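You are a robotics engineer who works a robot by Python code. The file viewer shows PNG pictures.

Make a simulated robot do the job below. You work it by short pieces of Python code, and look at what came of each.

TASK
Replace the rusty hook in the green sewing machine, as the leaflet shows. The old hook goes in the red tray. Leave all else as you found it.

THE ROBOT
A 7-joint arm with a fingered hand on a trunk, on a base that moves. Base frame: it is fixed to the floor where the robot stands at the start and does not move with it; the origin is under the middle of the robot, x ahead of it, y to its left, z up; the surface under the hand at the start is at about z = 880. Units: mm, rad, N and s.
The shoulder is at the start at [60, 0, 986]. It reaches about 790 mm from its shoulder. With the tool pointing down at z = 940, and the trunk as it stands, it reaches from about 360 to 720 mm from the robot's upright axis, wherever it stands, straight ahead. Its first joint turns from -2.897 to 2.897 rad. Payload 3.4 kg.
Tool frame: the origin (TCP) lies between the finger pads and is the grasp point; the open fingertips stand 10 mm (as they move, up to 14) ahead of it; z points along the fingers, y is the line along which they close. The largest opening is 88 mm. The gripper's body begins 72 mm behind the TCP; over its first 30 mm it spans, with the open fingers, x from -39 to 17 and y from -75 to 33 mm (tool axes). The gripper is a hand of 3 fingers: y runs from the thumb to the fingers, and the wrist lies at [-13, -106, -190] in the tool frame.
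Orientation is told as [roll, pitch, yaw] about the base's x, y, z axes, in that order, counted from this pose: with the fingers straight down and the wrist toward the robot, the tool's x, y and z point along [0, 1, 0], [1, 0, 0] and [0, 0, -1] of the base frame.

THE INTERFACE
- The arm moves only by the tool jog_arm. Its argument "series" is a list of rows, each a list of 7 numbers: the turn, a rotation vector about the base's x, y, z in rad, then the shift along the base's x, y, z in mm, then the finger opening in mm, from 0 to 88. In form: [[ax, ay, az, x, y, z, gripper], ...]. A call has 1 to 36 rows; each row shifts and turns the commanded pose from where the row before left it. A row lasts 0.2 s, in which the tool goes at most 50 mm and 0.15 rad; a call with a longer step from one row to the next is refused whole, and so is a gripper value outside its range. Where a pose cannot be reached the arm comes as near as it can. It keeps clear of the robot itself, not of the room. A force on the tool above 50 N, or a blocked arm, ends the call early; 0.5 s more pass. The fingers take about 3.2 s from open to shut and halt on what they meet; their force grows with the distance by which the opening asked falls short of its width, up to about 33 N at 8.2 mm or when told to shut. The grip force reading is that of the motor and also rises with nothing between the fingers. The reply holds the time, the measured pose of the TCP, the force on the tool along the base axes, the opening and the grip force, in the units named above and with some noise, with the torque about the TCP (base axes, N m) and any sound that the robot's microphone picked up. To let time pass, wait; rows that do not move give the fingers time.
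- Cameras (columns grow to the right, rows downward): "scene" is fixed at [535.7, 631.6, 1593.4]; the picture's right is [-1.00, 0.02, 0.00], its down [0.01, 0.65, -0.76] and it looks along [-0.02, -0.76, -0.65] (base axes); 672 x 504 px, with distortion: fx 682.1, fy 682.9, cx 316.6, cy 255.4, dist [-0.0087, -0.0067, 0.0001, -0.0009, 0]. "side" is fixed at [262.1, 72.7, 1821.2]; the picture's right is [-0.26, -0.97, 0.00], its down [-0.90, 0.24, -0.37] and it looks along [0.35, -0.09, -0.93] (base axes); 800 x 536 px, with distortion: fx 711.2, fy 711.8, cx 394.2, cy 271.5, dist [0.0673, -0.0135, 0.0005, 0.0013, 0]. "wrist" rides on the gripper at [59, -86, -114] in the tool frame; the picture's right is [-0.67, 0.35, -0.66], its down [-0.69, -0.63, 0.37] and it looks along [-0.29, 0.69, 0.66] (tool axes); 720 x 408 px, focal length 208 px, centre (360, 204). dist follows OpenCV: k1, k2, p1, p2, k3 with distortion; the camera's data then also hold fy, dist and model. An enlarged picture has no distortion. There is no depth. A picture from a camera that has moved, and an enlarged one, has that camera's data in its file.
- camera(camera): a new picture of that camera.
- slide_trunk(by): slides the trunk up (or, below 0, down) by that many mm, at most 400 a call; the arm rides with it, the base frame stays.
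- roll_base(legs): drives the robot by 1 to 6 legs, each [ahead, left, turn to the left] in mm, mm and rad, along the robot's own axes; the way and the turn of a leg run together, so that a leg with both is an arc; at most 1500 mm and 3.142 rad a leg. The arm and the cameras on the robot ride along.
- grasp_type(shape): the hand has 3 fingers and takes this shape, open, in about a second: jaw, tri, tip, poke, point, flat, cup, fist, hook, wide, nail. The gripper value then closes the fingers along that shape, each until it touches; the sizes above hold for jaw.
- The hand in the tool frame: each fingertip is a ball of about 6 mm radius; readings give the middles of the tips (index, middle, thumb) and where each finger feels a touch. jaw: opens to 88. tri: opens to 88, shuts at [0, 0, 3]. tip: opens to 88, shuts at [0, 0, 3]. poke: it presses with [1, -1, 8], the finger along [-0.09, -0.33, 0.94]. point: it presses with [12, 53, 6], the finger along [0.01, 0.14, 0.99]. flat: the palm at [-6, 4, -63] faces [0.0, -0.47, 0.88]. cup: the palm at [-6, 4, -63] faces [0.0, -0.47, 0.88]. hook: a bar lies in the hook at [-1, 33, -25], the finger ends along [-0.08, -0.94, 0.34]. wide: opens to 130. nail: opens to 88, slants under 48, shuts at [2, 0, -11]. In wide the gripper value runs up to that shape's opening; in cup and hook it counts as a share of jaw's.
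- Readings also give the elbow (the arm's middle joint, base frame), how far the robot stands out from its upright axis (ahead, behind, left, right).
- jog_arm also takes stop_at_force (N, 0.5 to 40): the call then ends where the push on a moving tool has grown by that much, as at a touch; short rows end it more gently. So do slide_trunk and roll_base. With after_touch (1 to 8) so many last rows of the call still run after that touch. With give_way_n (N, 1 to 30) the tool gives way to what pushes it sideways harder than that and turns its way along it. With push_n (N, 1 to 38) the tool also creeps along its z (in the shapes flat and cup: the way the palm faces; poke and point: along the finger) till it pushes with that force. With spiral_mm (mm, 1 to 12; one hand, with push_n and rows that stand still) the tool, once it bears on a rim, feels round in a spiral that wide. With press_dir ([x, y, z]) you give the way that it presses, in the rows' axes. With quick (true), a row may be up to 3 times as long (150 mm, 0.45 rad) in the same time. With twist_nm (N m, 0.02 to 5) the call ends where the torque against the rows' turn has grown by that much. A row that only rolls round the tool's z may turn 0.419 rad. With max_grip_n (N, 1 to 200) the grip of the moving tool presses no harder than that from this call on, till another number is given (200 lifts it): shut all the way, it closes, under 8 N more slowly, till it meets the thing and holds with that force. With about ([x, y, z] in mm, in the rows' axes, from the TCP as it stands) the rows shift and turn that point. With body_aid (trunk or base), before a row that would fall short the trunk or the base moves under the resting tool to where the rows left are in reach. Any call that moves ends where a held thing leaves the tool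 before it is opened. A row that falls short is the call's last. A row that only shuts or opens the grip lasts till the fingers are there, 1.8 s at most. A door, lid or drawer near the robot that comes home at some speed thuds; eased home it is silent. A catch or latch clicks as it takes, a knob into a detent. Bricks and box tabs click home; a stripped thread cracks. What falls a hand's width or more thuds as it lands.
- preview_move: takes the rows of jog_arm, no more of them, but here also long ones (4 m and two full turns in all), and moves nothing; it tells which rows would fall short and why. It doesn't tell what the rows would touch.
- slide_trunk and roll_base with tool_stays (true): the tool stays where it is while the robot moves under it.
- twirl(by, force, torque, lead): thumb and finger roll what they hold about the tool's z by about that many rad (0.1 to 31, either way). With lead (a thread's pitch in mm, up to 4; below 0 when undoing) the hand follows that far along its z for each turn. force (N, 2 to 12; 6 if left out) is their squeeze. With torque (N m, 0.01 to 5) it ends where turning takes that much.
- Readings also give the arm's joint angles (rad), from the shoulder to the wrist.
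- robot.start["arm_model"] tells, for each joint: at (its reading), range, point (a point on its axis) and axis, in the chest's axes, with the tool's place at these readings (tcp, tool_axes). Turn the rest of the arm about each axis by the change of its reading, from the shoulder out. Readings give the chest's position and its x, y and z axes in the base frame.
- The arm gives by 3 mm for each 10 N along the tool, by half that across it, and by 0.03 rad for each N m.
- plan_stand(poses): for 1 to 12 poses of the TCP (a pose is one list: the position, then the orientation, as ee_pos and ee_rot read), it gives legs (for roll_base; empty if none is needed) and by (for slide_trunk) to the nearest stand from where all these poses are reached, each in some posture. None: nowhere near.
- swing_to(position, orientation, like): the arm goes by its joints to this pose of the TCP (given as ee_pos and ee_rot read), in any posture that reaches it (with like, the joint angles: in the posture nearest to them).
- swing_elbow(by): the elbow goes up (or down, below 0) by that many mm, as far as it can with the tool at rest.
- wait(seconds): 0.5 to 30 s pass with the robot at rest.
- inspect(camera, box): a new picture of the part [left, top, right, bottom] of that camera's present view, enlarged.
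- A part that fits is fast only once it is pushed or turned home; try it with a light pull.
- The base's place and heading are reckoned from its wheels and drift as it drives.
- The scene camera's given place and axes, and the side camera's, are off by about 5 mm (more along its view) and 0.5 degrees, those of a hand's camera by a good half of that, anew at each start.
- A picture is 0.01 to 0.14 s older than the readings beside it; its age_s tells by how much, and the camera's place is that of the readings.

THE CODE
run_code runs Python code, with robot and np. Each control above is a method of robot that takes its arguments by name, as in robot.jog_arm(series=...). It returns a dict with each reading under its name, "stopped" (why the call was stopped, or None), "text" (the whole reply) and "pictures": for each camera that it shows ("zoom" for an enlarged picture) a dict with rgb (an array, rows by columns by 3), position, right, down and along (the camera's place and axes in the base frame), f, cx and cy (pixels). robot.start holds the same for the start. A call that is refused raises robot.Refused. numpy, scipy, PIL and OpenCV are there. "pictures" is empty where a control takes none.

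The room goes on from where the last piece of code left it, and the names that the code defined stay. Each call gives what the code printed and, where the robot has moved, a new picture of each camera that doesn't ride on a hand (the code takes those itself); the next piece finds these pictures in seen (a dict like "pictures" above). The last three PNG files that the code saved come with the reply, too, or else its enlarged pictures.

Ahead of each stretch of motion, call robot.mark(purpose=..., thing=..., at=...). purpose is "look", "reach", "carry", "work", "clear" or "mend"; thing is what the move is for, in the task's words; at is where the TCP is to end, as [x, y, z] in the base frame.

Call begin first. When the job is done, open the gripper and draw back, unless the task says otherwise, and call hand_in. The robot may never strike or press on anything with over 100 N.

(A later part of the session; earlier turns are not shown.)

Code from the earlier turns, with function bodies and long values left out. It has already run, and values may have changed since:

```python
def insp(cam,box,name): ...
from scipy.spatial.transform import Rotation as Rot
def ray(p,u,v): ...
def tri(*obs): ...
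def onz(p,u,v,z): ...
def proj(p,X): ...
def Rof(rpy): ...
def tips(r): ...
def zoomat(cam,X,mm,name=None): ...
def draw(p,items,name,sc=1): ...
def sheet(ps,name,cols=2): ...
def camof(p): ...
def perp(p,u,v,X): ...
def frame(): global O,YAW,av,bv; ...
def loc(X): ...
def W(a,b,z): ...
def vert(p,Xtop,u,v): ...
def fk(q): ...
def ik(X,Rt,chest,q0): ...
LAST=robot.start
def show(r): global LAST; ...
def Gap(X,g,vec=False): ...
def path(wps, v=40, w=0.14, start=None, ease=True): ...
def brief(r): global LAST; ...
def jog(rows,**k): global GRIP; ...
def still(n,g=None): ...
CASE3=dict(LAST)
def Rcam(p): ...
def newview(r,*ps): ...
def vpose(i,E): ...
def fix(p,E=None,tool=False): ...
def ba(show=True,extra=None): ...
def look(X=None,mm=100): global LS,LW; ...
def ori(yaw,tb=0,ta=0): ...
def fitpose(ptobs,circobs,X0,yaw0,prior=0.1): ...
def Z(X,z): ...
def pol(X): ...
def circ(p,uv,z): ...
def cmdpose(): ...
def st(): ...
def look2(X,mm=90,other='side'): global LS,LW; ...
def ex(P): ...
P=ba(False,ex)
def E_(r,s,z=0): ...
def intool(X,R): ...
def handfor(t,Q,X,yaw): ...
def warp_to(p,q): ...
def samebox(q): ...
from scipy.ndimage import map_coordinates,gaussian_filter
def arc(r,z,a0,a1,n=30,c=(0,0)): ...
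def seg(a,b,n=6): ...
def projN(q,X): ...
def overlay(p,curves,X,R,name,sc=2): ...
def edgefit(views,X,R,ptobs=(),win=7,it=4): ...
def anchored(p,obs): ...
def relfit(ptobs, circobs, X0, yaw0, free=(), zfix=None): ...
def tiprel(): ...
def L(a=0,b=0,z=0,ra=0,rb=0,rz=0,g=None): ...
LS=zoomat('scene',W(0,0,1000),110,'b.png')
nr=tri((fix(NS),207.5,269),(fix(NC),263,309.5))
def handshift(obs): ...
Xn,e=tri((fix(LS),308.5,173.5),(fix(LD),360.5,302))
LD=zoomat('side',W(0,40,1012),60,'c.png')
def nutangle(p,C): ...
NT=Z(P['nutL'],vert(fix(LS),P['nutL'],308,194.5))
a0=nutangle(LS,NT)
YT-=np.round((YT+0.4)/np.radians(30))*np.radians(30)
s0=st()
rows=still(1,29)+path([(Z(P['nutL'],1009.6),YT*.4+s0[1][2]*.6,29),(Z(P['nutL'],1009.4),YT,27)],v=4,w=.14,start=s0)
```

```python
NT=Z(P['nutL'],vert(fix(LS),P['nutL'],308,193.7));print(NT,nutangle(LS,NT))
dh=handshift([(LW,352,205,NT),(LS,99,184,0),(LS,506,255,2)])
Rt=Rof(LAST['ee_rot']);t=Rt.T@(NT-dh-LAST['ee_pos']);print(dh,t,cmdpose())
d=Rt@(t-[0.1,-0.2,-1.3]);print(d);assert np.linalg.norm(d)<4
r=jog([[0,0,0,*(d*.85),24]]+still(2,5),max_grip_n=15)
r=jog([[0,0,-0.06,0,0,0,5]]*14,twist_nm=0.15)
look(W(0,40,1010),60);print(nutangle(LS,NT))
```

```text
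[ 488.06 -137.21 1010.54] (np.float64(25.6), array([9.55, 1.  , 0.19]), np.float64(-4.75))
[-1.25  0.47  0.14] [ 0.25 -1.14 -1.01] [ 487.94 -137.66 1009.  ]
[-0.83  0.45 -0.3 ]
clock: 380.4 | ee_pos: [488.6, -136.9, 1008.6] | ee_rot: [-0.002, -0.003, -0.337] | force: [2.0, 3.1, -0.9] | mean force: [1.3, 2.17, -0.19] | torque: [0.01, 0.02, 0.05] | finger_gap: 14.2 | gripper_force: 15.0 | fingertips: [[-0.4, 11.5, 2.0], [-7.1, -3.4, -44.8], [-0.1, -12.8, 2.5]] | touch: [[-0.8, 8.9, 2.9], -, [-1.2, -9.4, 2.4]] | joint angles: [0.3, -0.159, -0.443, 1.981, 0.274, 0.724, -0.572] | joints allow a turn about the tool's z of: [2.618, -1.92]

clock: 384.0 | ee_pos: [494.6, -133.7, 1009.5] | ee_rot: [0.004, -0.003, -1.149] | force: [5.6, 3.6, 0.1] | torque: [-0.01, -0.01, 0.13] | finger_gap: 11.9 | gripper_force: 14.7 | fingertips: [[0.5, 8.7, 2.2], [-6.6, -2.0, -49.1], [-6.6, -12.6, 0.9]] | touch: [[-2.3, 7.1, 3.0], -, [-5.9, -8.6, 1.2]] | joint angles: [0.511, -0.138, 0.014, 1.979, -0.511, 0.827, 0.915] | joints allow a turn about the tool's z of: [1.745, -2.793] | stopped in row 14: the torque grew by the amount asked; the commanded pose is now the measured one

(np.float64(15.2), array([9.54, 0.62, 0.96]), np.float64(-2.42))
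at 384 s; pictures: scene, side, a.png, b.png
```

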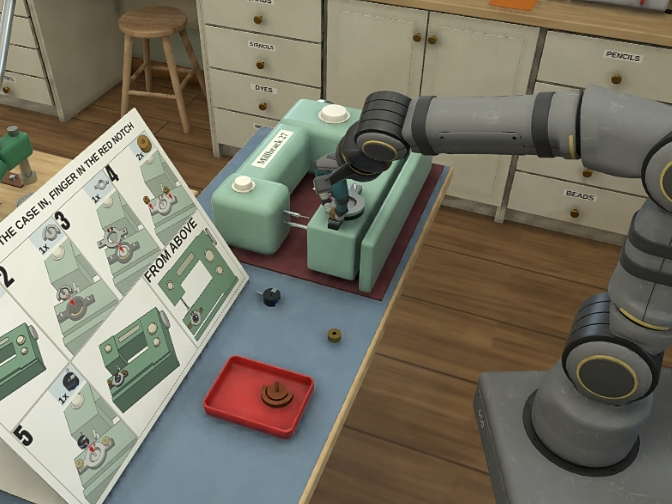

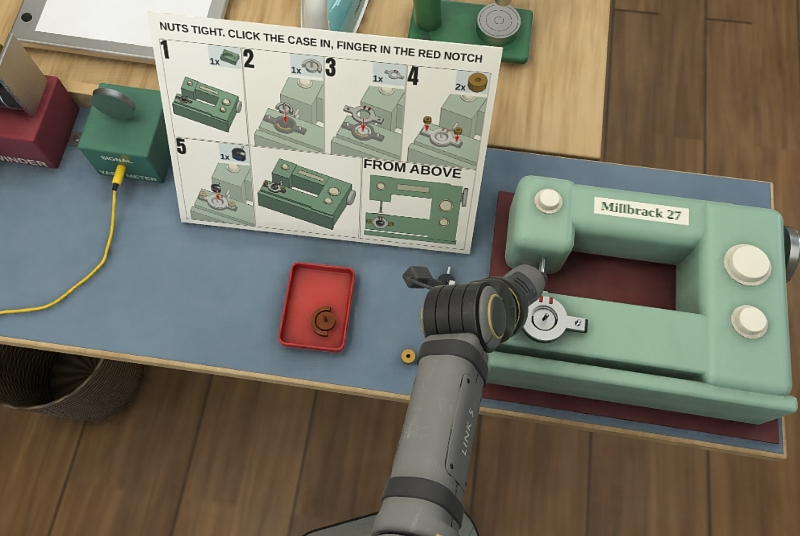

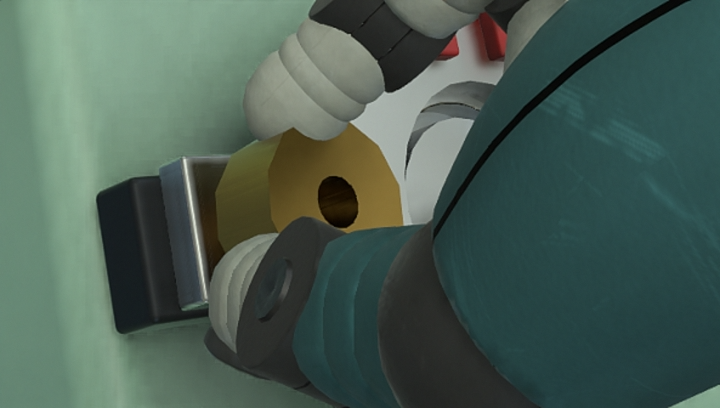

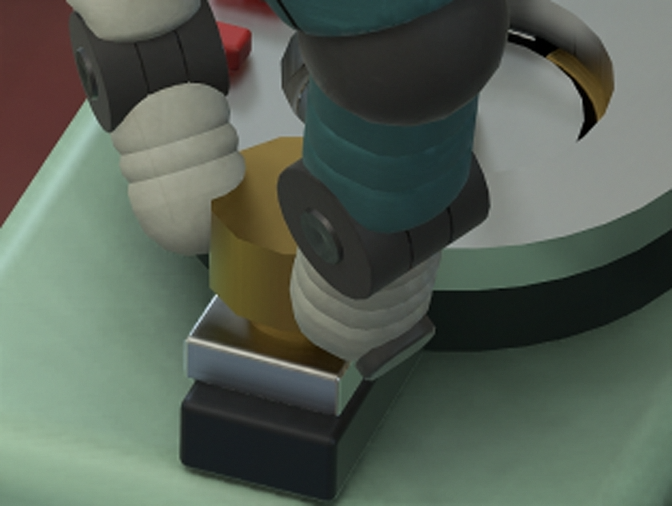

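```python
robot.mark(purpose='clear',thing='left nut',at=list(W(0,45,1036)))
r=jog(still(1,32))
YA=-0.33;tgt=Z(nr[0],892.6)-Rof([0,0,YA])@[0.3,-0.5,0]
robot.mark(purpose='reach',thing='right nut',at=list(tgt))
s0=st()
rows=path([(s0[0]+[0,0,26],s0[1],32),(W(-26,110,1026),-0.7,30),(W(-43,155,975),YA,29),(Z(tgt,912),YA,29)],v=35,start=s0)
pv=robot.preview_move(series=rows+[[0,0,0,0,0,-21,29]])['text'];print(len(rows),pv);assert pv.startswith('every')
r=jog(rows)
r=jog(path([(tgt,YA,29)],v=9,start=st())+still(2,29),stop_at_force=3)
look(nr[0],70)
K1=zoomat('scene',W(0,40,1010),60);K2=zoomat('side',W(0,0,1000),120);sheet([K1,K2],'c.png');print(nutangle(K1,NT))
```

```text
clock: 386.6 | ee_pos: [494.3, -133.7, 1009.7] | ee_rot: [0.004, -0.003, -1.149] | force: [-0.8, 0.4, 0.8] | mean force: [1.02, 0.55, -0.13] | torque: [-0.01, -0.03, -0.03] | finger_gap: 32.9 | gripper_force: 0.0 | fingertips: [[-0.3, 21.0, 3.0], [-7.4, -3.0, -40.3], [0.4, -22.8, 3.2]] | joint angles: [0.511, -0.138, 0.014, 1.979, -0.513, 0.827, 0.918] | joints allow a turn about the tool's z of: [1.745, -2.793]

10 every row is in reach
fingertips at the last pose, as now bent (base frame): [[515.0, -18.0, 888.0], [489.0, -16.0, 931.0], [472.0, -3.0, 888.0]]
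clock: 389.2 | ee_pos: [493.6, -10.0, 912.8] | ee_rot: [0.006, 0.002, -0.328] | force: [0.3, 0.5, 0.0] | torque: [-0.01, 0.01, 0.01] | finger_gap: 30.1 | gripper_force: 0.0 | fingertips: [[0.6, 20.9, 3.0], [-7.4, -3.0, -40.3], [-0.1, -21.4, 3.0]] | joint angles: [0.148, -0.281, -0.225, 2.431, -0.072, 0.342, 0.005] | joints allow a turn about the tool's z of: [0.0, 0.0]

clock: 390.7 | ee_pos: [494.1, -11.0, 892.4] | ee_rot: [-0.004, 0.0, -0.33] | force: [0.3, -1.3, -0.4] | mean force: [0.3, -0.39, 0.11] | torque: [0.03, 0.0, 0.01] | finger_gap: 30.1 | gripper_force: 0.1 | fingertips: [[0.6, 20.9, 3.0], [-7.4, -3.0, -40.3], [-0.1, -21.4, 3.0]] | joint angles: [0.154, -0.236, -0.223, 2.464, -0.079, 0.264, 0.01] | joints allow a turn about the tool's z of: [0.0, 0.0]

(np.float64(14.4), array([9.55, 1.01, 0.28]), np.float64(-5.02))
at 391 s; pictures: scene, side, a.png, b.png, c.png
```

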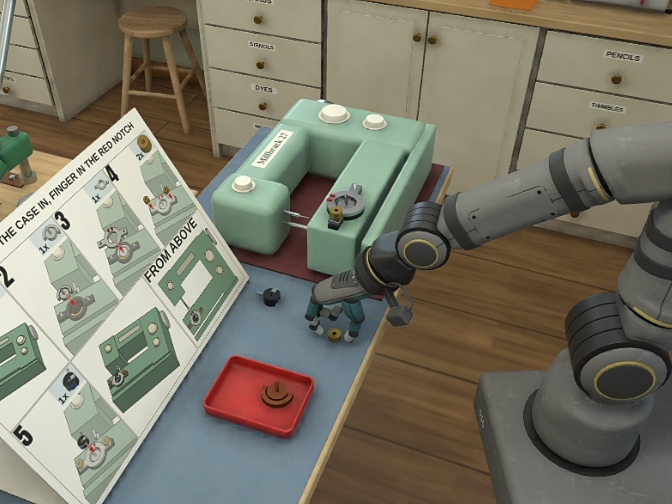

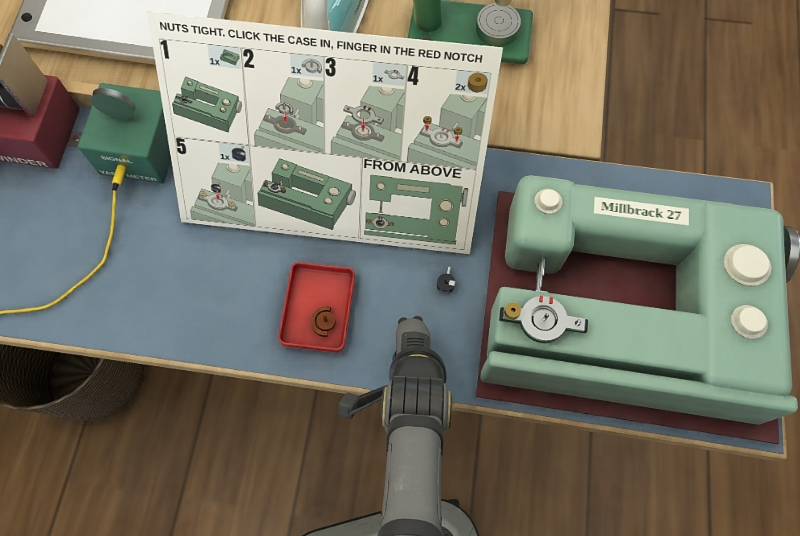

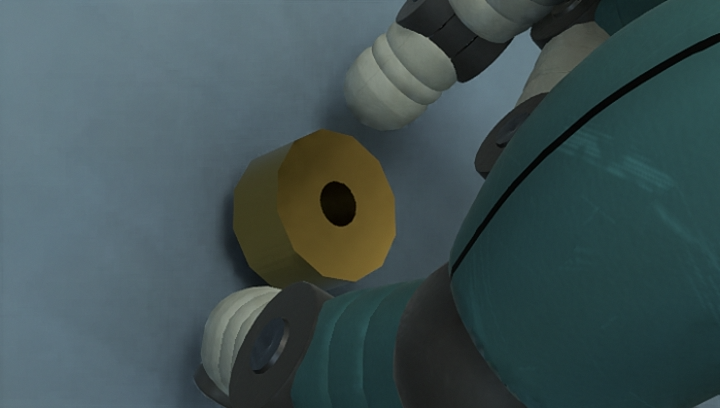

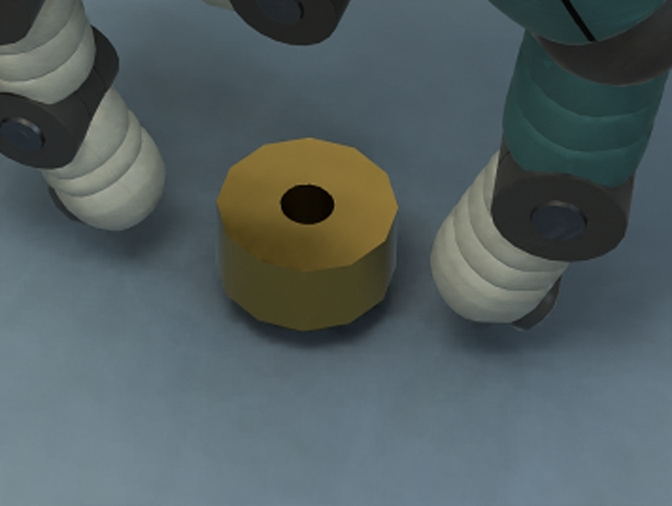

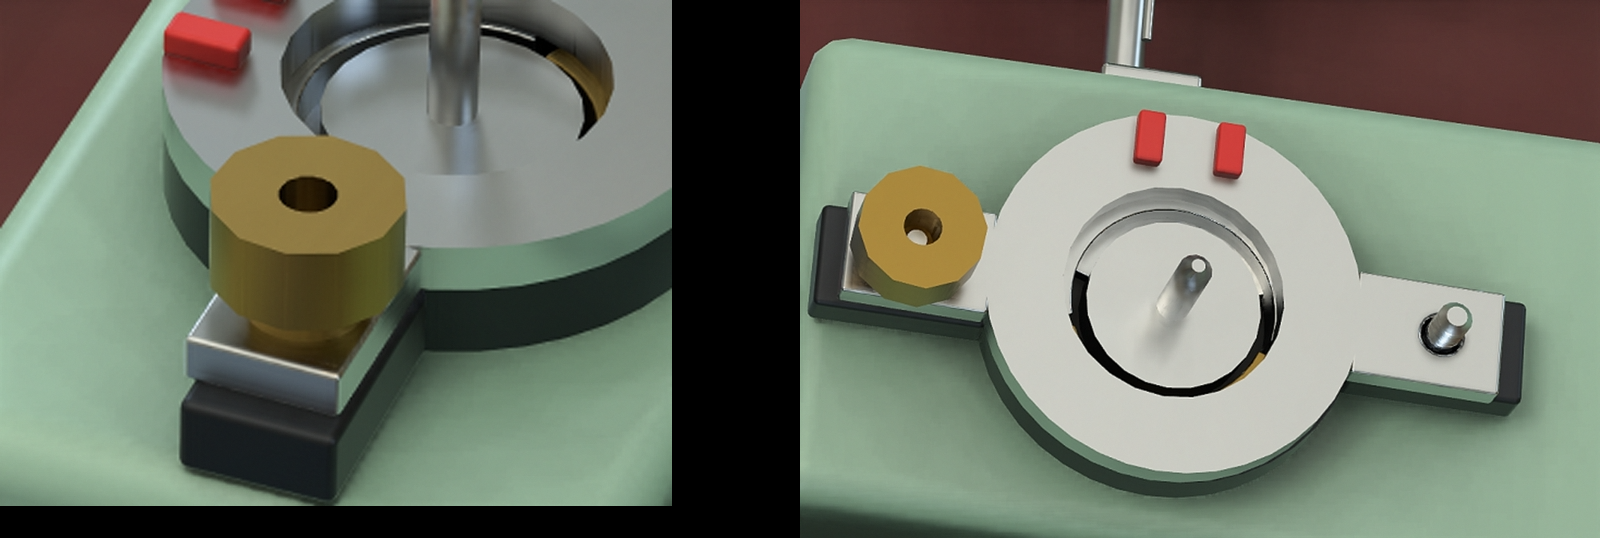

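```python
dh=handshift([(LW,338,204,nr[0]),(LS,112,177,0),(LS,492,262,2)])
Rt=Rof(LAST['ee_rot']);t=Rt.T@(nr[0]-dh-LAST['ee_pos']);print(dh,t,cmdpose())
d=Rt@(t-[0.2,-0.4,-0.6]);print(d);assert np.linalg.norm(d)<3
r=jog(([[0,0,0,*d,25]] if np.linalg.norm(d)>0.9 else [])+still(2,5),max_grip_n=8)
assert 'touch' in r['text'] and r['gripper_force']>5
YB=0.5
robot.mark(purpose='carry',thing='right nut',at=list(W(0,-40,1011.5)))
s0=st();hp=Z(P['sR'],1019.8)
rows=path([(s0[0]+[0,0,50],YA,5),(W(-40,135,1000),YA+.2,5),(W(-25,85,1036),YA+.4,5),(Z(hp,1036),YB,5)],v=34,start=s0)+path([(hp,YB,5)],v=7,start=(Z(hp,1036),[0,0,YB]))
pv=robot.preview_move(series=rows)['text'];print(len(rows),pv);assert pv.startswith('every')
r=jog(rows+still(2,5))
look(W(0,-40,1010),60);LD=zoomat('side',W(0,-40,1012),60,'c.png')
```

```text
[0.18 0.05 0.48] [ 0.38 -0.85 -0.4 ] [493.97 -10.98 892.69]
[-0.37  0.31 -0.2 ]
clock: 392.2 | ee_pos: [494.2, -11.1, 892.4] | ee_rot: [-0.004, -0.001, -0.33] | force: [-0.2, 0.3, -0.1] | mean force: [0.06, 0.03, 0.19] | torque: [-0.03, 0.01, -0.02] | finger_gap: 16.0 | gripper_force: 8.6 | fingertips: [[-0.1, 13.4, 3.6], [-7.2, -2.7, -45.6], [-0.1, -11.5, 1.9]] | touch: [[-0.6, 10.2, 2.7], -, [-0.2, -8.0, 2.2]] | joint angles: [0.154, -0.236, -0.223, 2.464, -0.079, 0.262, 0.01] | joints allow a turn about the tool's z of: [0.0, 0.0]

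14 every row is in reach
fingertips at the last pose, as now bent (base frame): [[468.0, -205.0, 1016.0], [458.0, -219.0, 1066.0], [446.0, -217.0, 1018.0]]
clock: 395.7 | ee_pos: [458.1, -212.2, 1018.8] | ee_rot: [0.001, 0.003, 0.5] | force: [0.6, -0.6, 0.1] | mean force: [-0.07, 0.14, -0.32] | torque: [0.0, 0.03, 0.0] | finger_gap: 15.9 | gripper_force: 8.1 | fingertips: [[-0.1, 13.4, 3.6], [-6.9, -2.3, -50.2], [-0.1, -11.5, 1.9]] | touch: [[0.3, 9.9, 3.1], -, [0.0, -8.4, 2.2]] | joint angles: [0.328, 0.51, -1.058, 1.398, 1.056, 1.676, -1.857] | joints allow a turn about the tool's z of: [3.491, -0.524]
at 396 s; pictures: scene, side, a.png, b.png, c.png
```

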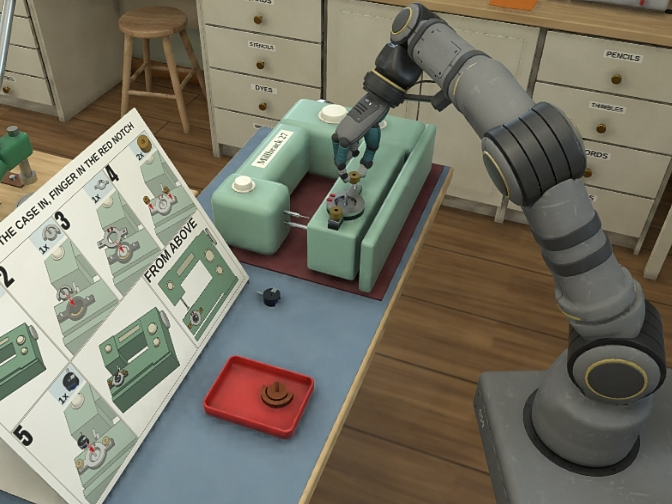

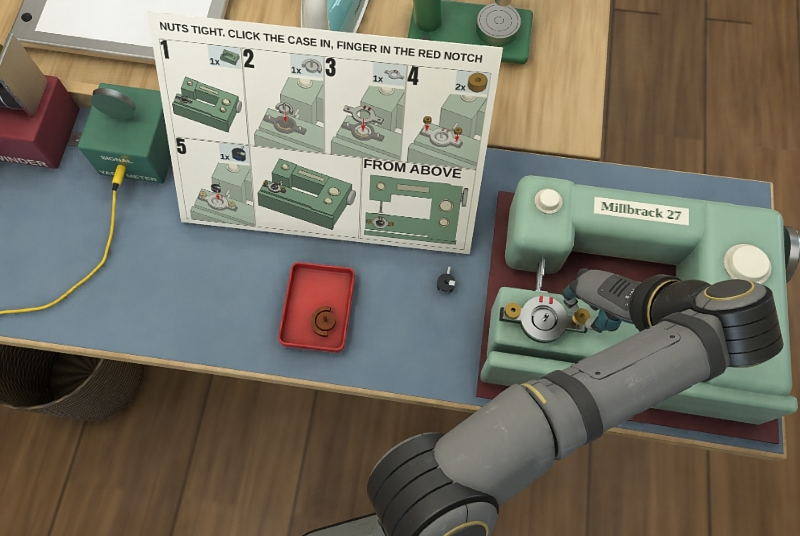

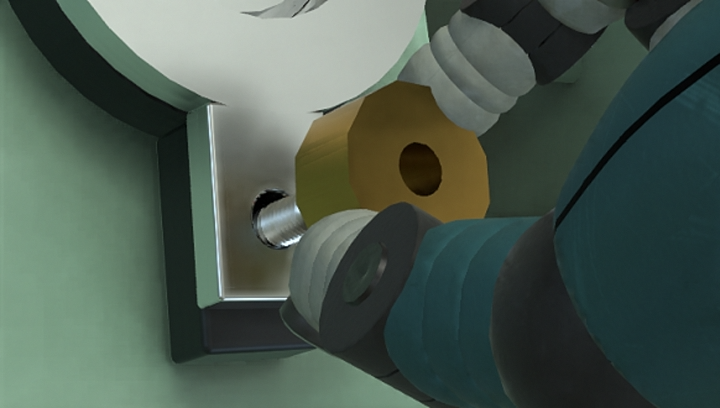

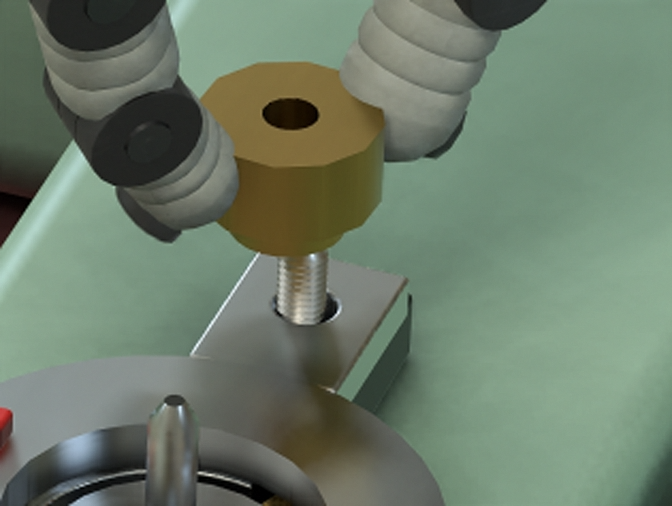

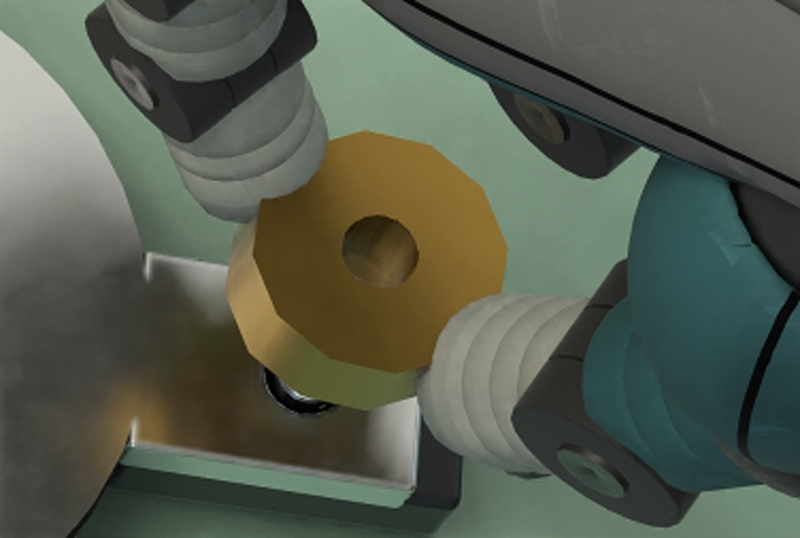

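```python
Xn,e=tri((fix(LS),290.5,113.5),(fix(LD),380.5,251.5));print(Xn,e,loc(Xn),loc(P['sR']),loc(P['nutR']),cmdpose())
print(proj(fix(LD),Xn-[0,0,9])-proj(fix(LD),Xn),'seen',(368-395,409-372),(241-272,353-317))
d=(P['nutR']+P['sR'])/2-Xn;d[2]=0;print(d);assert np.linalg.norm(d)<3
dz=Xn[2]-1011.4
r=jog([[0,0,0,d[0]*.85,d[1]*.85,-0.8,5]]+[L(0,0,-(dz-.8)/7)]*7,stop_at_force=3)
look(W(0,-40,1010),60);LD=zoomat('side',W(0,-40,1012),60,'c.png')
```

```text
[ 458.41 -211.37 1019.84] [0.08, 0.08] [   1.89  -39.75 1019.84] [   0.08  -40.26 1004.53] [   0.    -40.09 1010.64] [ 456.74 -211.27 1019.64]
[-29.12  37.05] seen (-27, 37) (-31, 36)
[-1.87  0.34  0.  ]
clock: 397.6 | ee_pos: [455.2, -212.1, 1010.6] | ee_rot: [0.001, 0.003, 0.5] | force: [0.5, 0.2, 1.0] | torque: [0.01, -0.02, 0.0] | finger_gap: 16.6 | gripper_force: 8.5 | fingertips: [[-0.1, 13.4, 3.6], [-6.9, -2.3, -50.2], [-0.2, -12.2, 1.7]] | touch: [[0.2, 9.4, 3.6], -, [-0.9, -8.3, 1.3]] | joint angles: [0.321, 0.504, -1.056, 1.429, 1.051, 1.656, -1.876] | joints allow a turn about the tool's z of: [3.491, -0.698]
at 398 s; pictures: scene, side, a.png, b.png, c.png
```

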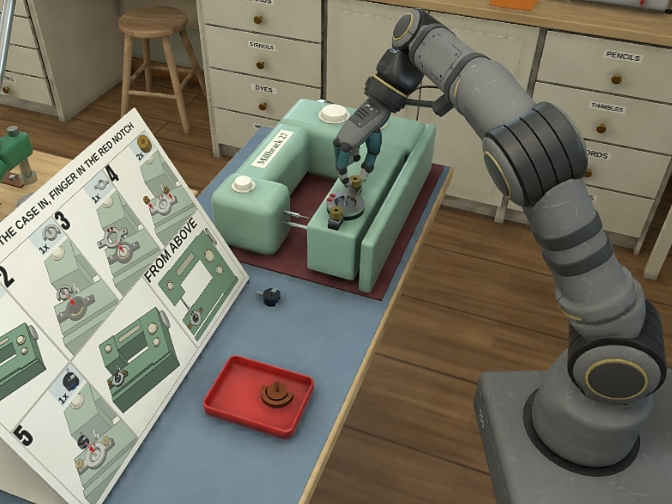

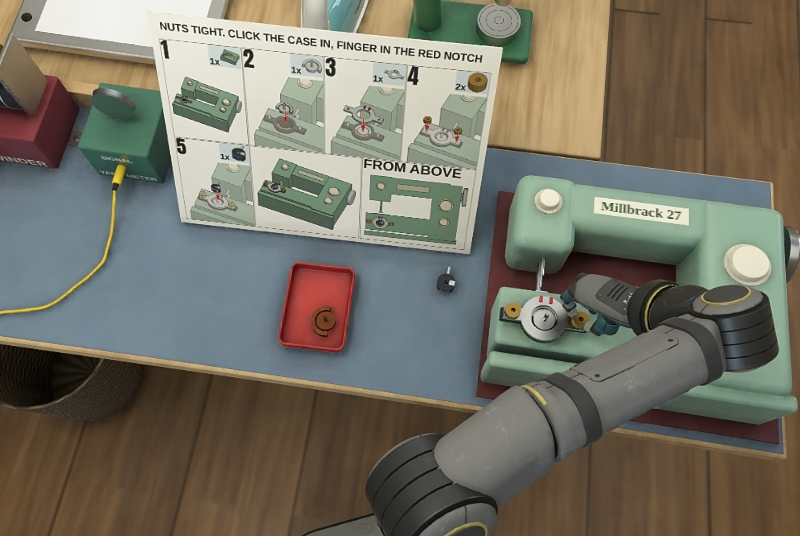

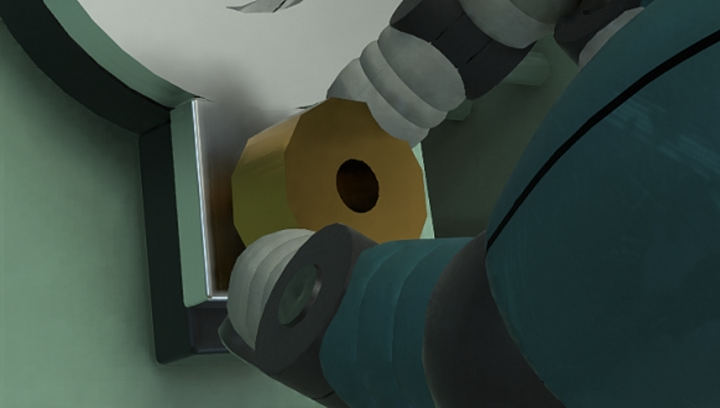

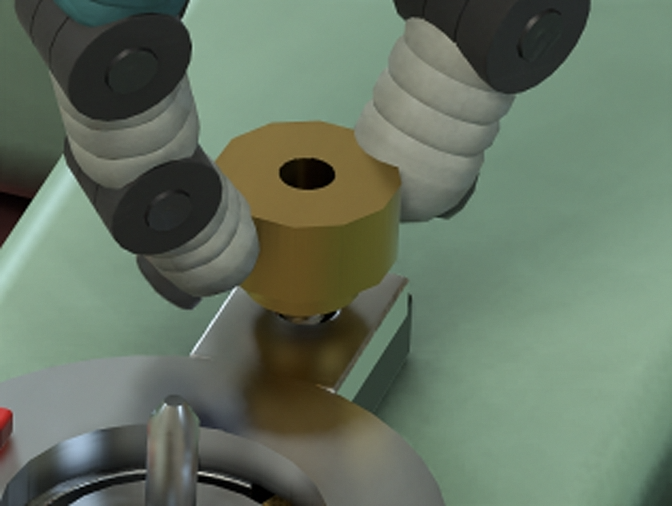

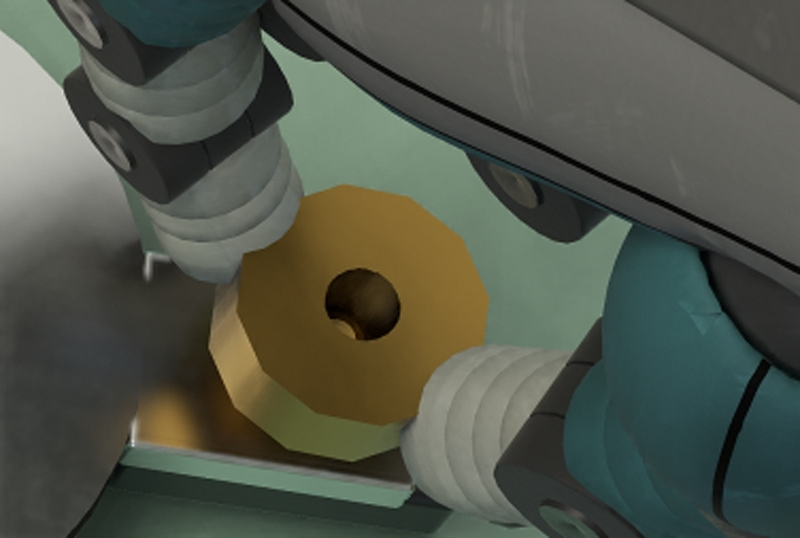

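```python
Xn,e=tri((fix(LS),307,173.5),(fix(LD),363,304));print(loc(Xn))
robot.mark(purpose='work',thing='right nut',at=list(W(0,-40,1008)))
r=brief(robot.twirl(by=26,lead=0.6,force=8,torque=0.14))
look(W(0,-40,1010),60)
```

```text
[   0.07  -40.25 1012.79]
clock: 486.8 | ee_pos: [443.1, -217.1, 998.5] | ee_rot: [0.005, 0.004, -1.728] | force: [-6.1, -12.7, 2.0] | mean force: [-4.42, -6.02, 0.81] | torque: [0.0, 0.03, 0.14] | finger_gap: 39.4 | gripper_force: 0.0 | fingertips: [[0.2, 24.3, 2.9], [-7.4, -3.3, -38.7], [0.3, -22.4, 2.7]] | touch: [-, -, [1.6, -27.0, 4.5]] | joint angles: [0.096, 0.042, -0.571, 1.827, -0.63, 1.03, 1.332] | fingers rolled: 23.998 | strokes: 32
at 487 s; pictures: scene, side, a.png, b.png
```

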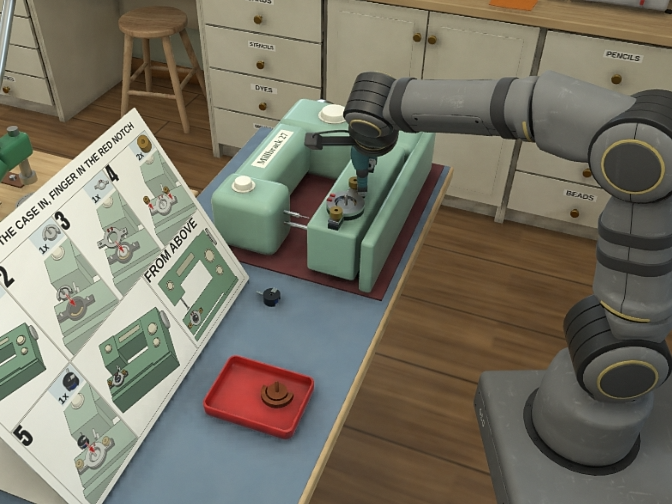

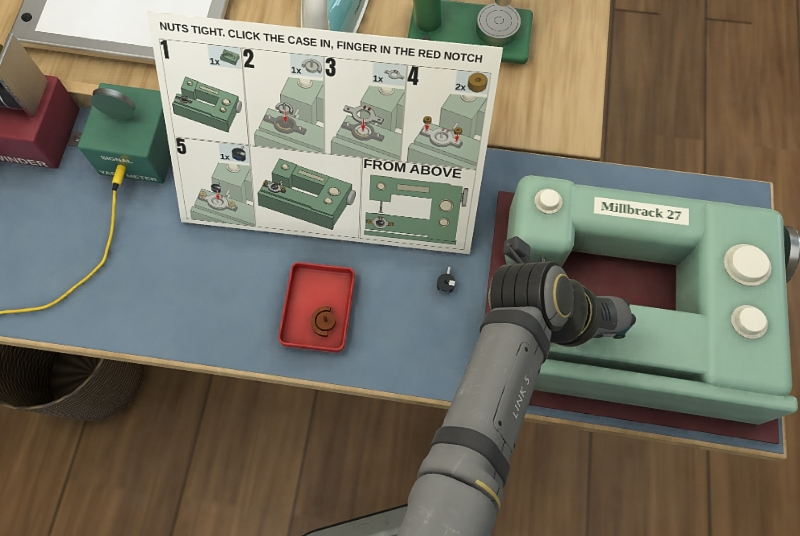

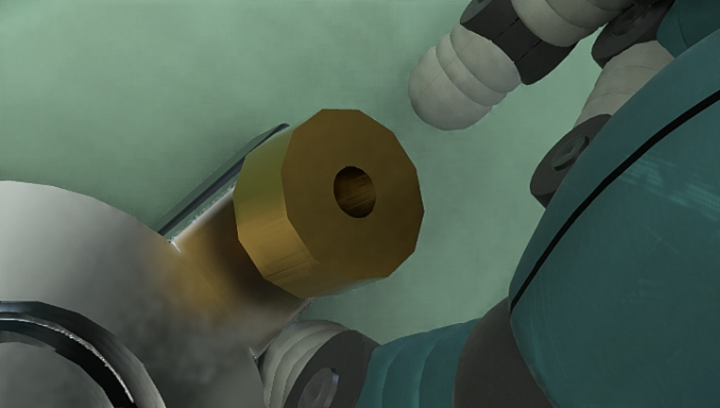

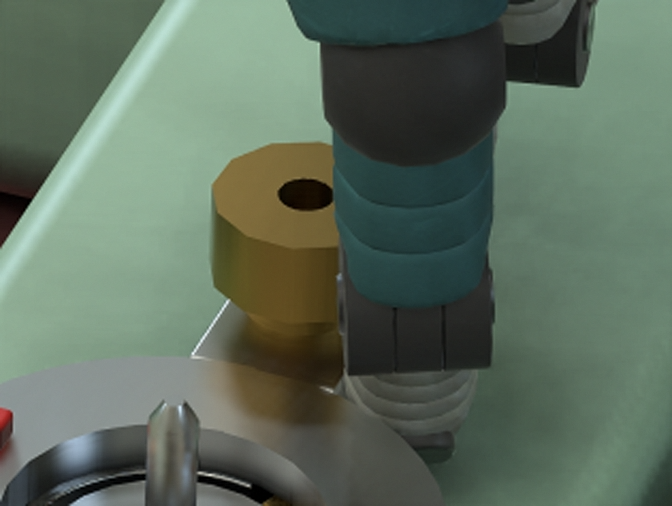

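```python
NTR=Z(P['nutR'],vert(fix(LS),P['nutR'],305.5,194));a1=nutangle(LW,NTR);print(NTR,a1,nutangle(LS,NTR))
s0=st();print(s0)
p=np.array(LAST['ee_pos']);Rt=Rof(LAST['ee_rot'])
YT=np.radians(nutangle(LS,NTR)[0]+15);YT-=np.round((YT+0.7)/np.radians(30))*np.radians(30);print(YT)
robot.mark(purpose='mend',thing='right nut',at=list(Z(P['nutR'],1009.3)))
r=jog(path([(p+[-0.5,-1,1.5],s0[1],39),(Z(p,1010),s0[1],39),(Z(p,1010)-8*Rt[:,1]+3*Rt[:,0],s0[1],39),(Z(P['nutR'],1010),s0[1][2]+.2,37),(Z(P['nutR'],1009.3),YT,28)],v=5,w=.14,start=s0)+still(2,28))
look(W(0,-40,1010),60)
```

```text
[ 456.53 -210.94 1010.46] (np.float64(17.7), array([9.56, 0.35, 6.72]), np.float64(-5.08)) (np.float64(18.6), array([ 9.57, -0.98,  0.23]), np.float64(-3.51))
(array([ 443.79, -216.45,  999.04]), [0.005, 0.004, -1.728])
-0.46076692252650286
clock: 493.1 | ee_pos: [456.6, -209.0, 1008.8] | ee_rot: [0.001, 0.0, -0.457] | force: [0.5, 0.0, 0.4] | mean force: [-0.46, 0.11, 0.13] | torque: [-0.01, 0.0, 0.02] | finger_gap: 27.1 | gripper_force: 0.1 | fingertips: [[-0.3, 19.9, 3.9], [-7.5, -3.6, -39.7], [0.1, -20.8, 3.5]] | joint angles: [-0.037, -0.052, -0.986, 1.868, 0.368, 0.757, -0.7] | joints allow a turn about the tool's z of: [2.618, -1.571]
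at 493 s; pictures: scene, side, a.png, b.png
```

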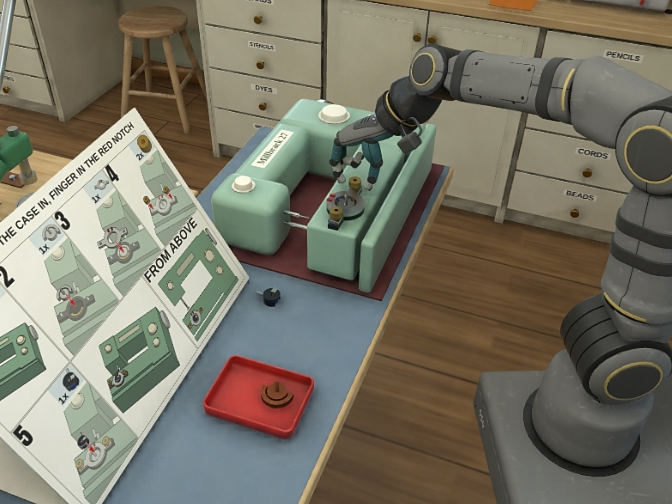

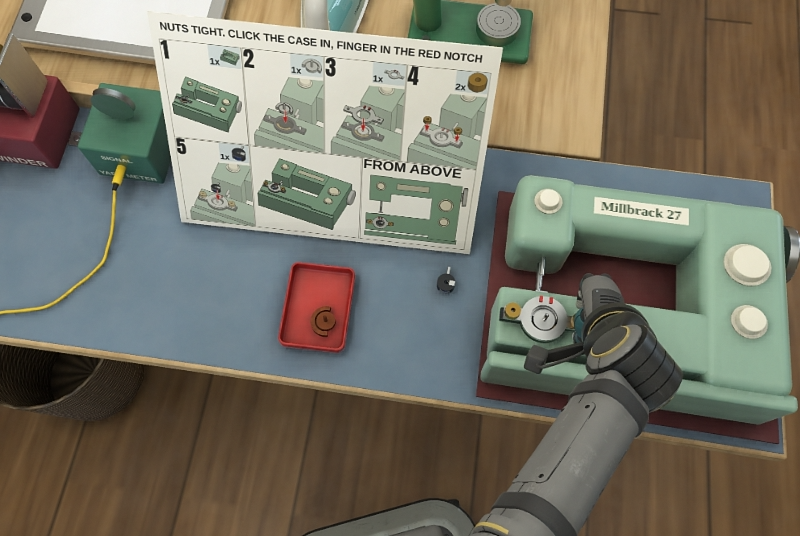

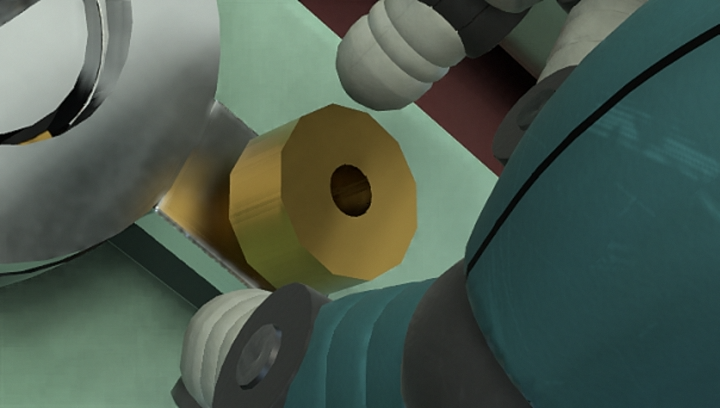

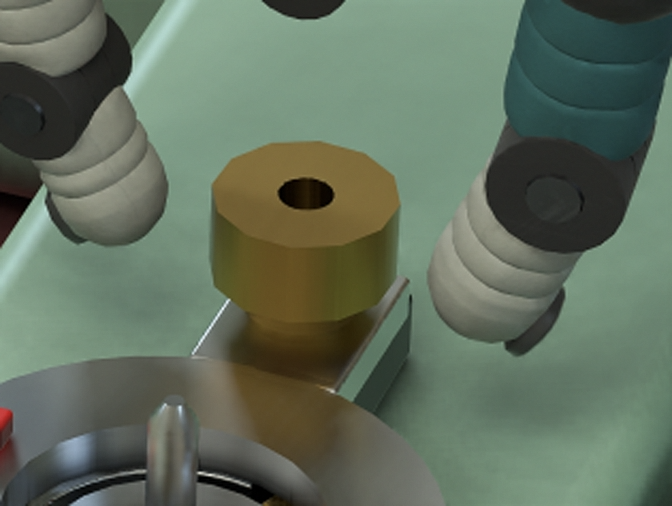

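```python
print(nutangle(LS,NTR))
dh=handshift([(LW,351,190.5,NTR),(LS,114,192,0),(LS,493,277,2)])
Rt=Rof(LAST['ee_rot']);t=Rt.T@(NTR-dh-LAST['ee_pos']);print(dh,t,cmdpose())
d=Rt@(t-[0.1,-0.2,-1.3]);print(d);assert np.linalg.norm(d)<4
robot.mark(purpose='work',thing='right nut',at=list(Z(P['nutR'],1009.2)))
r=jog([[0,0,0,*(d*.85),24]]+still(2,5),max_grip_n=15)
r=jog([[0,0,-0.06,0,0,0,5]]*10,twist_nm=0.13)
look(W(0,-40,1010),60);print(nutangle(LS,NTR),nutangle(LW,NTR))
```

```text
(np.float64(18.4), array([ 9.56, -1.08, -0.48]), np.float64(-4.28))
[ 0.18 -0.95  0.55] [-0.99  0.21 -1.1 ] [ 457.08 -210.15 1009.17]
[-0.11 -1.16 -0.2 ]
clock: 494.6 | ee_pos: [456.0, -211.6, 1006.8] | ee_rot: [-0.001, -0.002, -0.458] | force: [-0.9, 0.2, -0.4] | mean force: [-0.26, -0.67, -0.26] | torque: [-0.01, 0.0, 0.03] | finger_gap: 16.6 | gripper_force: 15.3 | fingertips: [[2.3, 11.9, 2.9], [-6.9, -2.9, -45.6], [-0.3, -14.1, 1.9]] | touch: [[0.2, 8.6, 3.2], -, [1.5, -8.6, 2.3]] | joint angles: [-0.035, -0.051, -0.988, 1.866, 0.374, 0.757, -0.705] | joints allow a turn about the tool's z of: [2.618, -1.571]

clock: 496.9 | ee_pos: [456.5, -211.2, 1006.8] | ee_rot: [0.001, -0.008, -0.839] | force: [-0.2, -0.1, 1.0] | torque: [0.02, -0.01, 0.16] | finger_gap: 15.6 | gripper_force: 15.2 | fingertips: [[2.3, 11.6, 3.2], [-6.2, -1.8, -48.9], [-2.1, -13.2, 2.3]] | touch: [[0.9, 9.2, 3.1], -, [-1.7, -10.4, 2.2]] | joint angles: [0.066, -0.124, -0.745, 1.936, -0.143, 0.648, 0.091] | joints allow a turn about the tool's z of: [2.269, -2.094] | stopped in row 8: the torque grew by the amount asked; the commanded pose is now the measured one

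(np.float64(17.7), array([ 9.53, -1.39,  0.5 ]), np.float64(-3.3)) (np.float64(16.7), array([ 9.5 , -9.38,  6.16]), np.float64(-3.7))
at 497 s; pictures: scene, side, a.png, b.png
```

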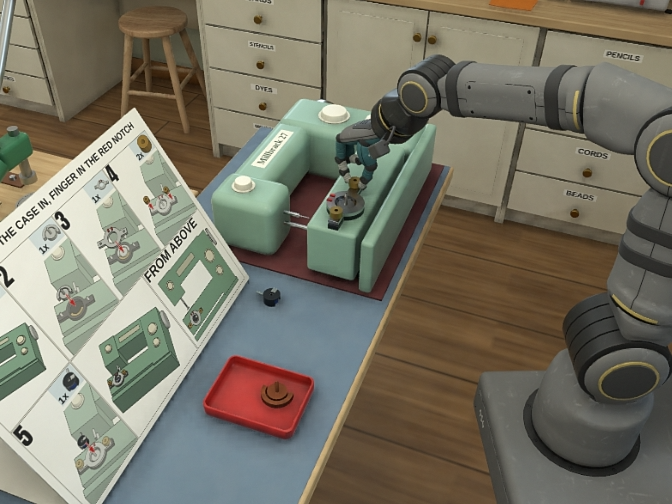

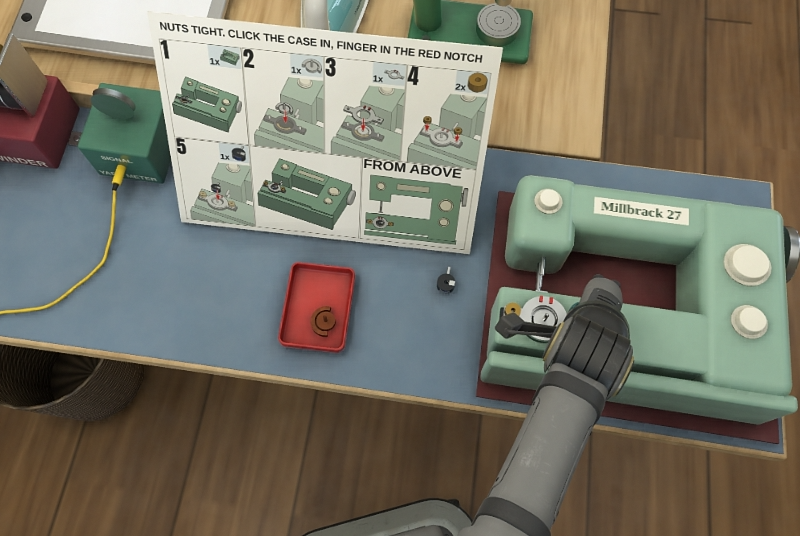

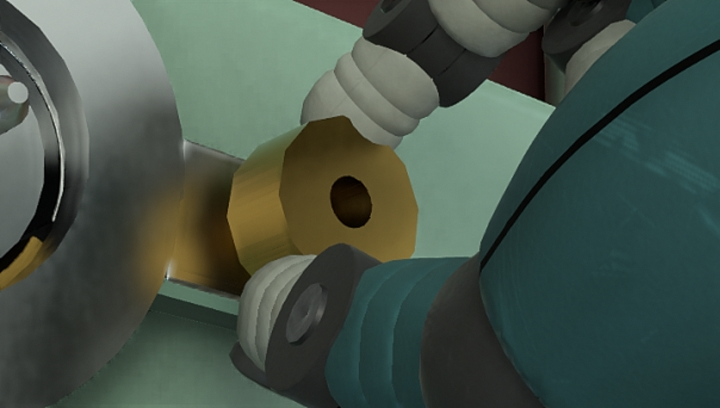

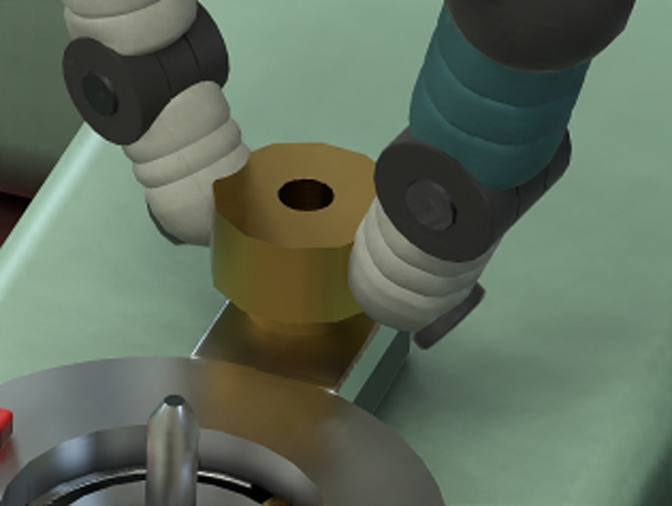

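```python
g=W(68,120,893);KS=zoomat('side',g,65,'a.png');KC=zoomat('scene',g,65,'b.png')
```

```text
at 497 s; pictures: a.png, b.png
```

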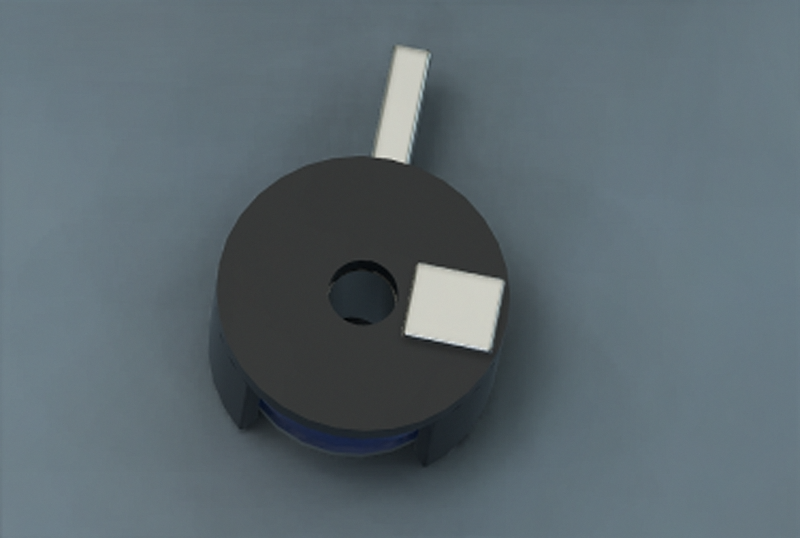

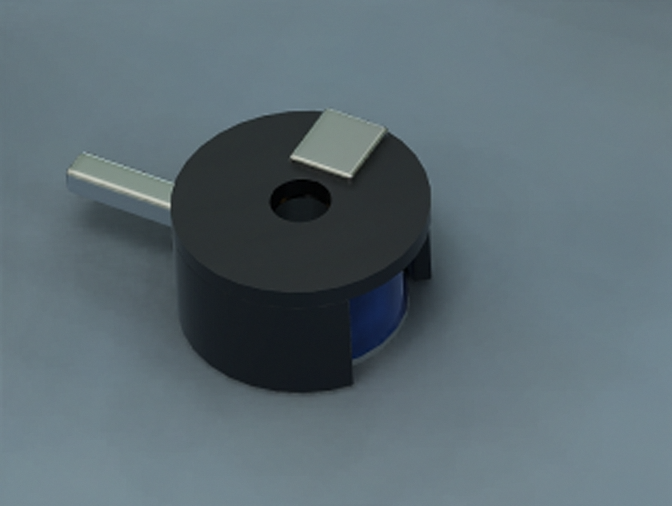

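```python
F={'c':((363,292.5),(300.5,201)),'fl':((396,45),(66,174)),'fr':((432,50),(83,152)),'l1':((418,263),(290,157)),'l2':((505,279),(327,109)),'l3':((491,351),(388,129)),'l4':((404,334),(351,178)),'ob':((242,430),(353,384))}
FX={k:tri((fix(KS),*a),(fix(KC),*b))[0] for k,(a,b) in F.items()}
CX=FX['c'];d=(FX['fl']+FX['fr'])/2-CX;CY=np.arctan2(d[1],d[0]);Rz=Rot.from_euler('z',CY).as_matrix()
CM={k:Rz.T@(X-CX) for k,X in FX.items()};print(CX,CY-YAW,CM)
circ(KS,[(217,290),(509,295),(362,156),(363,430)],CX[2]);circ(KC,[(171,200),(431,200),(300,110),(302,293)],CX[2])
robot.mark(purpose='clear',thing='right nut',at=list(W(0,-40,1036)))
r=jog(still(1,33))
YC=CY-0.98;tgt=CX-Rof([0,0,YC])@[0.4,-0.3,0]+[0,0,0.6];print(tgt,CASE3['ee_pos'])
robot.mark(purpose='reach',thing='bobbin case',at=list(tgt))
s0=st()
rows=path([(s0[0]+[0,0,29],s0[1],34),(W(45,85,1036),YC+.15,36),(W(64,115,1000),YC,36),(Z(tgt,960),YC,36),(Z(tgt,916),YC,36)],v=35,start=s0)
pv=robot.preview_move(series=rows+[[0,0,0,0,0,-21,36]])['text'];print(len(rows),pv);assert pv.startswith('every')
r=jog(rows)
r=jog(path([(tgt,YC,36)],v=9,start=st())+still(2,36),stop_at_force=3)
look(CX,70);LD=zoomat('side',CX,70,'c.png')
```

```text
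[582.6  -89.05 894.27] -0.06647760715471607 {'c': array([0., 0., 0.]), 'fl': array([26.  ,  1.62, -5.83]), 'fr': array([25.98, -1.62, -5.51]), 'l1': array([ 3.4 , -4.19,  0.95]), 'l2': array([  3.53, -11.92,   0.87]), 'l3': array([ -3.35, -11.96,   0.94]), 'l4': array([-3.39, -4.24,  0.9 ]), 'ob': array([ -9.66,   8.08, -13.97])}
circle [582.64 -89.06  12.81] [-0.02 -0.02  0.02  0.02]
circle [582.52 -89.08  12.89] [-0.08 -0.08  0.08  0.08]
clock: 498.3 | ee_pos: [457.1, -211.4, 1009.0] | ee_rot: [0.002, -0.008, -0.843] | force: [0.2, -0.4, 0.4] | mean force: [0.54, 1.23, 0.07] | torque: [0.0, 0.05, 0.0] | finger_gap: 32.6 | gripper_force: 0.1 | fingertips: [[0.0, 22.5, 3.0], [-7.7, -2.8, -41.2], [-0.6, -23.4, 3.1]] | joint angles: [0.066, -0.12, -0.747, 1.932, -0.141, 0.648, 0.091] | joints allow a turn about the tool's z of: [2.269, -2.094]

[582.23 -89.39 894.87] [581.6, -88.7, 894.6]
10 every row is in reach
fingertips at the last pose, as now bent (base frame): [[585.0, -112.0, 892.0], [575.0, -88.0, 936.0], [579.0, -66.0, 892.0]]
clock: 500.9 | ee_pos: [584.1, -90.3, 915.6] | ee_rot: [0.003, -0.002, -1.452] | force: [0.3, 0.0, 0.3] | torque: [0.03, 0.02, 0.02] | finger_gap: 34.5 | gripper_force: 0.1 | fingertips: [[0.2, 23.9, 4.3], [-7.2, -3.2, -40.1], [0.4, -24.7, 1.6]] | joint angles: [-0.072, 0.323, -0.347, 1.763, -0.63, 0.925, 1.559] | joints allow a turn about the tool's z of: [1.571, -0.698]

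clock: 502.4 | ee_pos: [583.3, -88.9, 895.4] | ee_rot: [0.003, -0.002, -1.452] | force: [-0.3, 0.3, 0.4] | mean force: [0.18, 0.16, -0.25] | torque: [0.01, -0.02, 0.03] | finger_gap: 34.5 | gripper_force: 0.1 | fingertips: [[0.2, 23.9, 4.3], [-7.2, -3.2, -40.1], [0.4, -24.7, 1.6]] | joint angles: [-0.079, 0.351, -0.353, 1.796, -0.646, 0.876, 1.604] | joints allow a turn about the tool's z of: [1.571, -0.698]
at 502 s; pictures: scene, side, a.png, b.png, c.png
```

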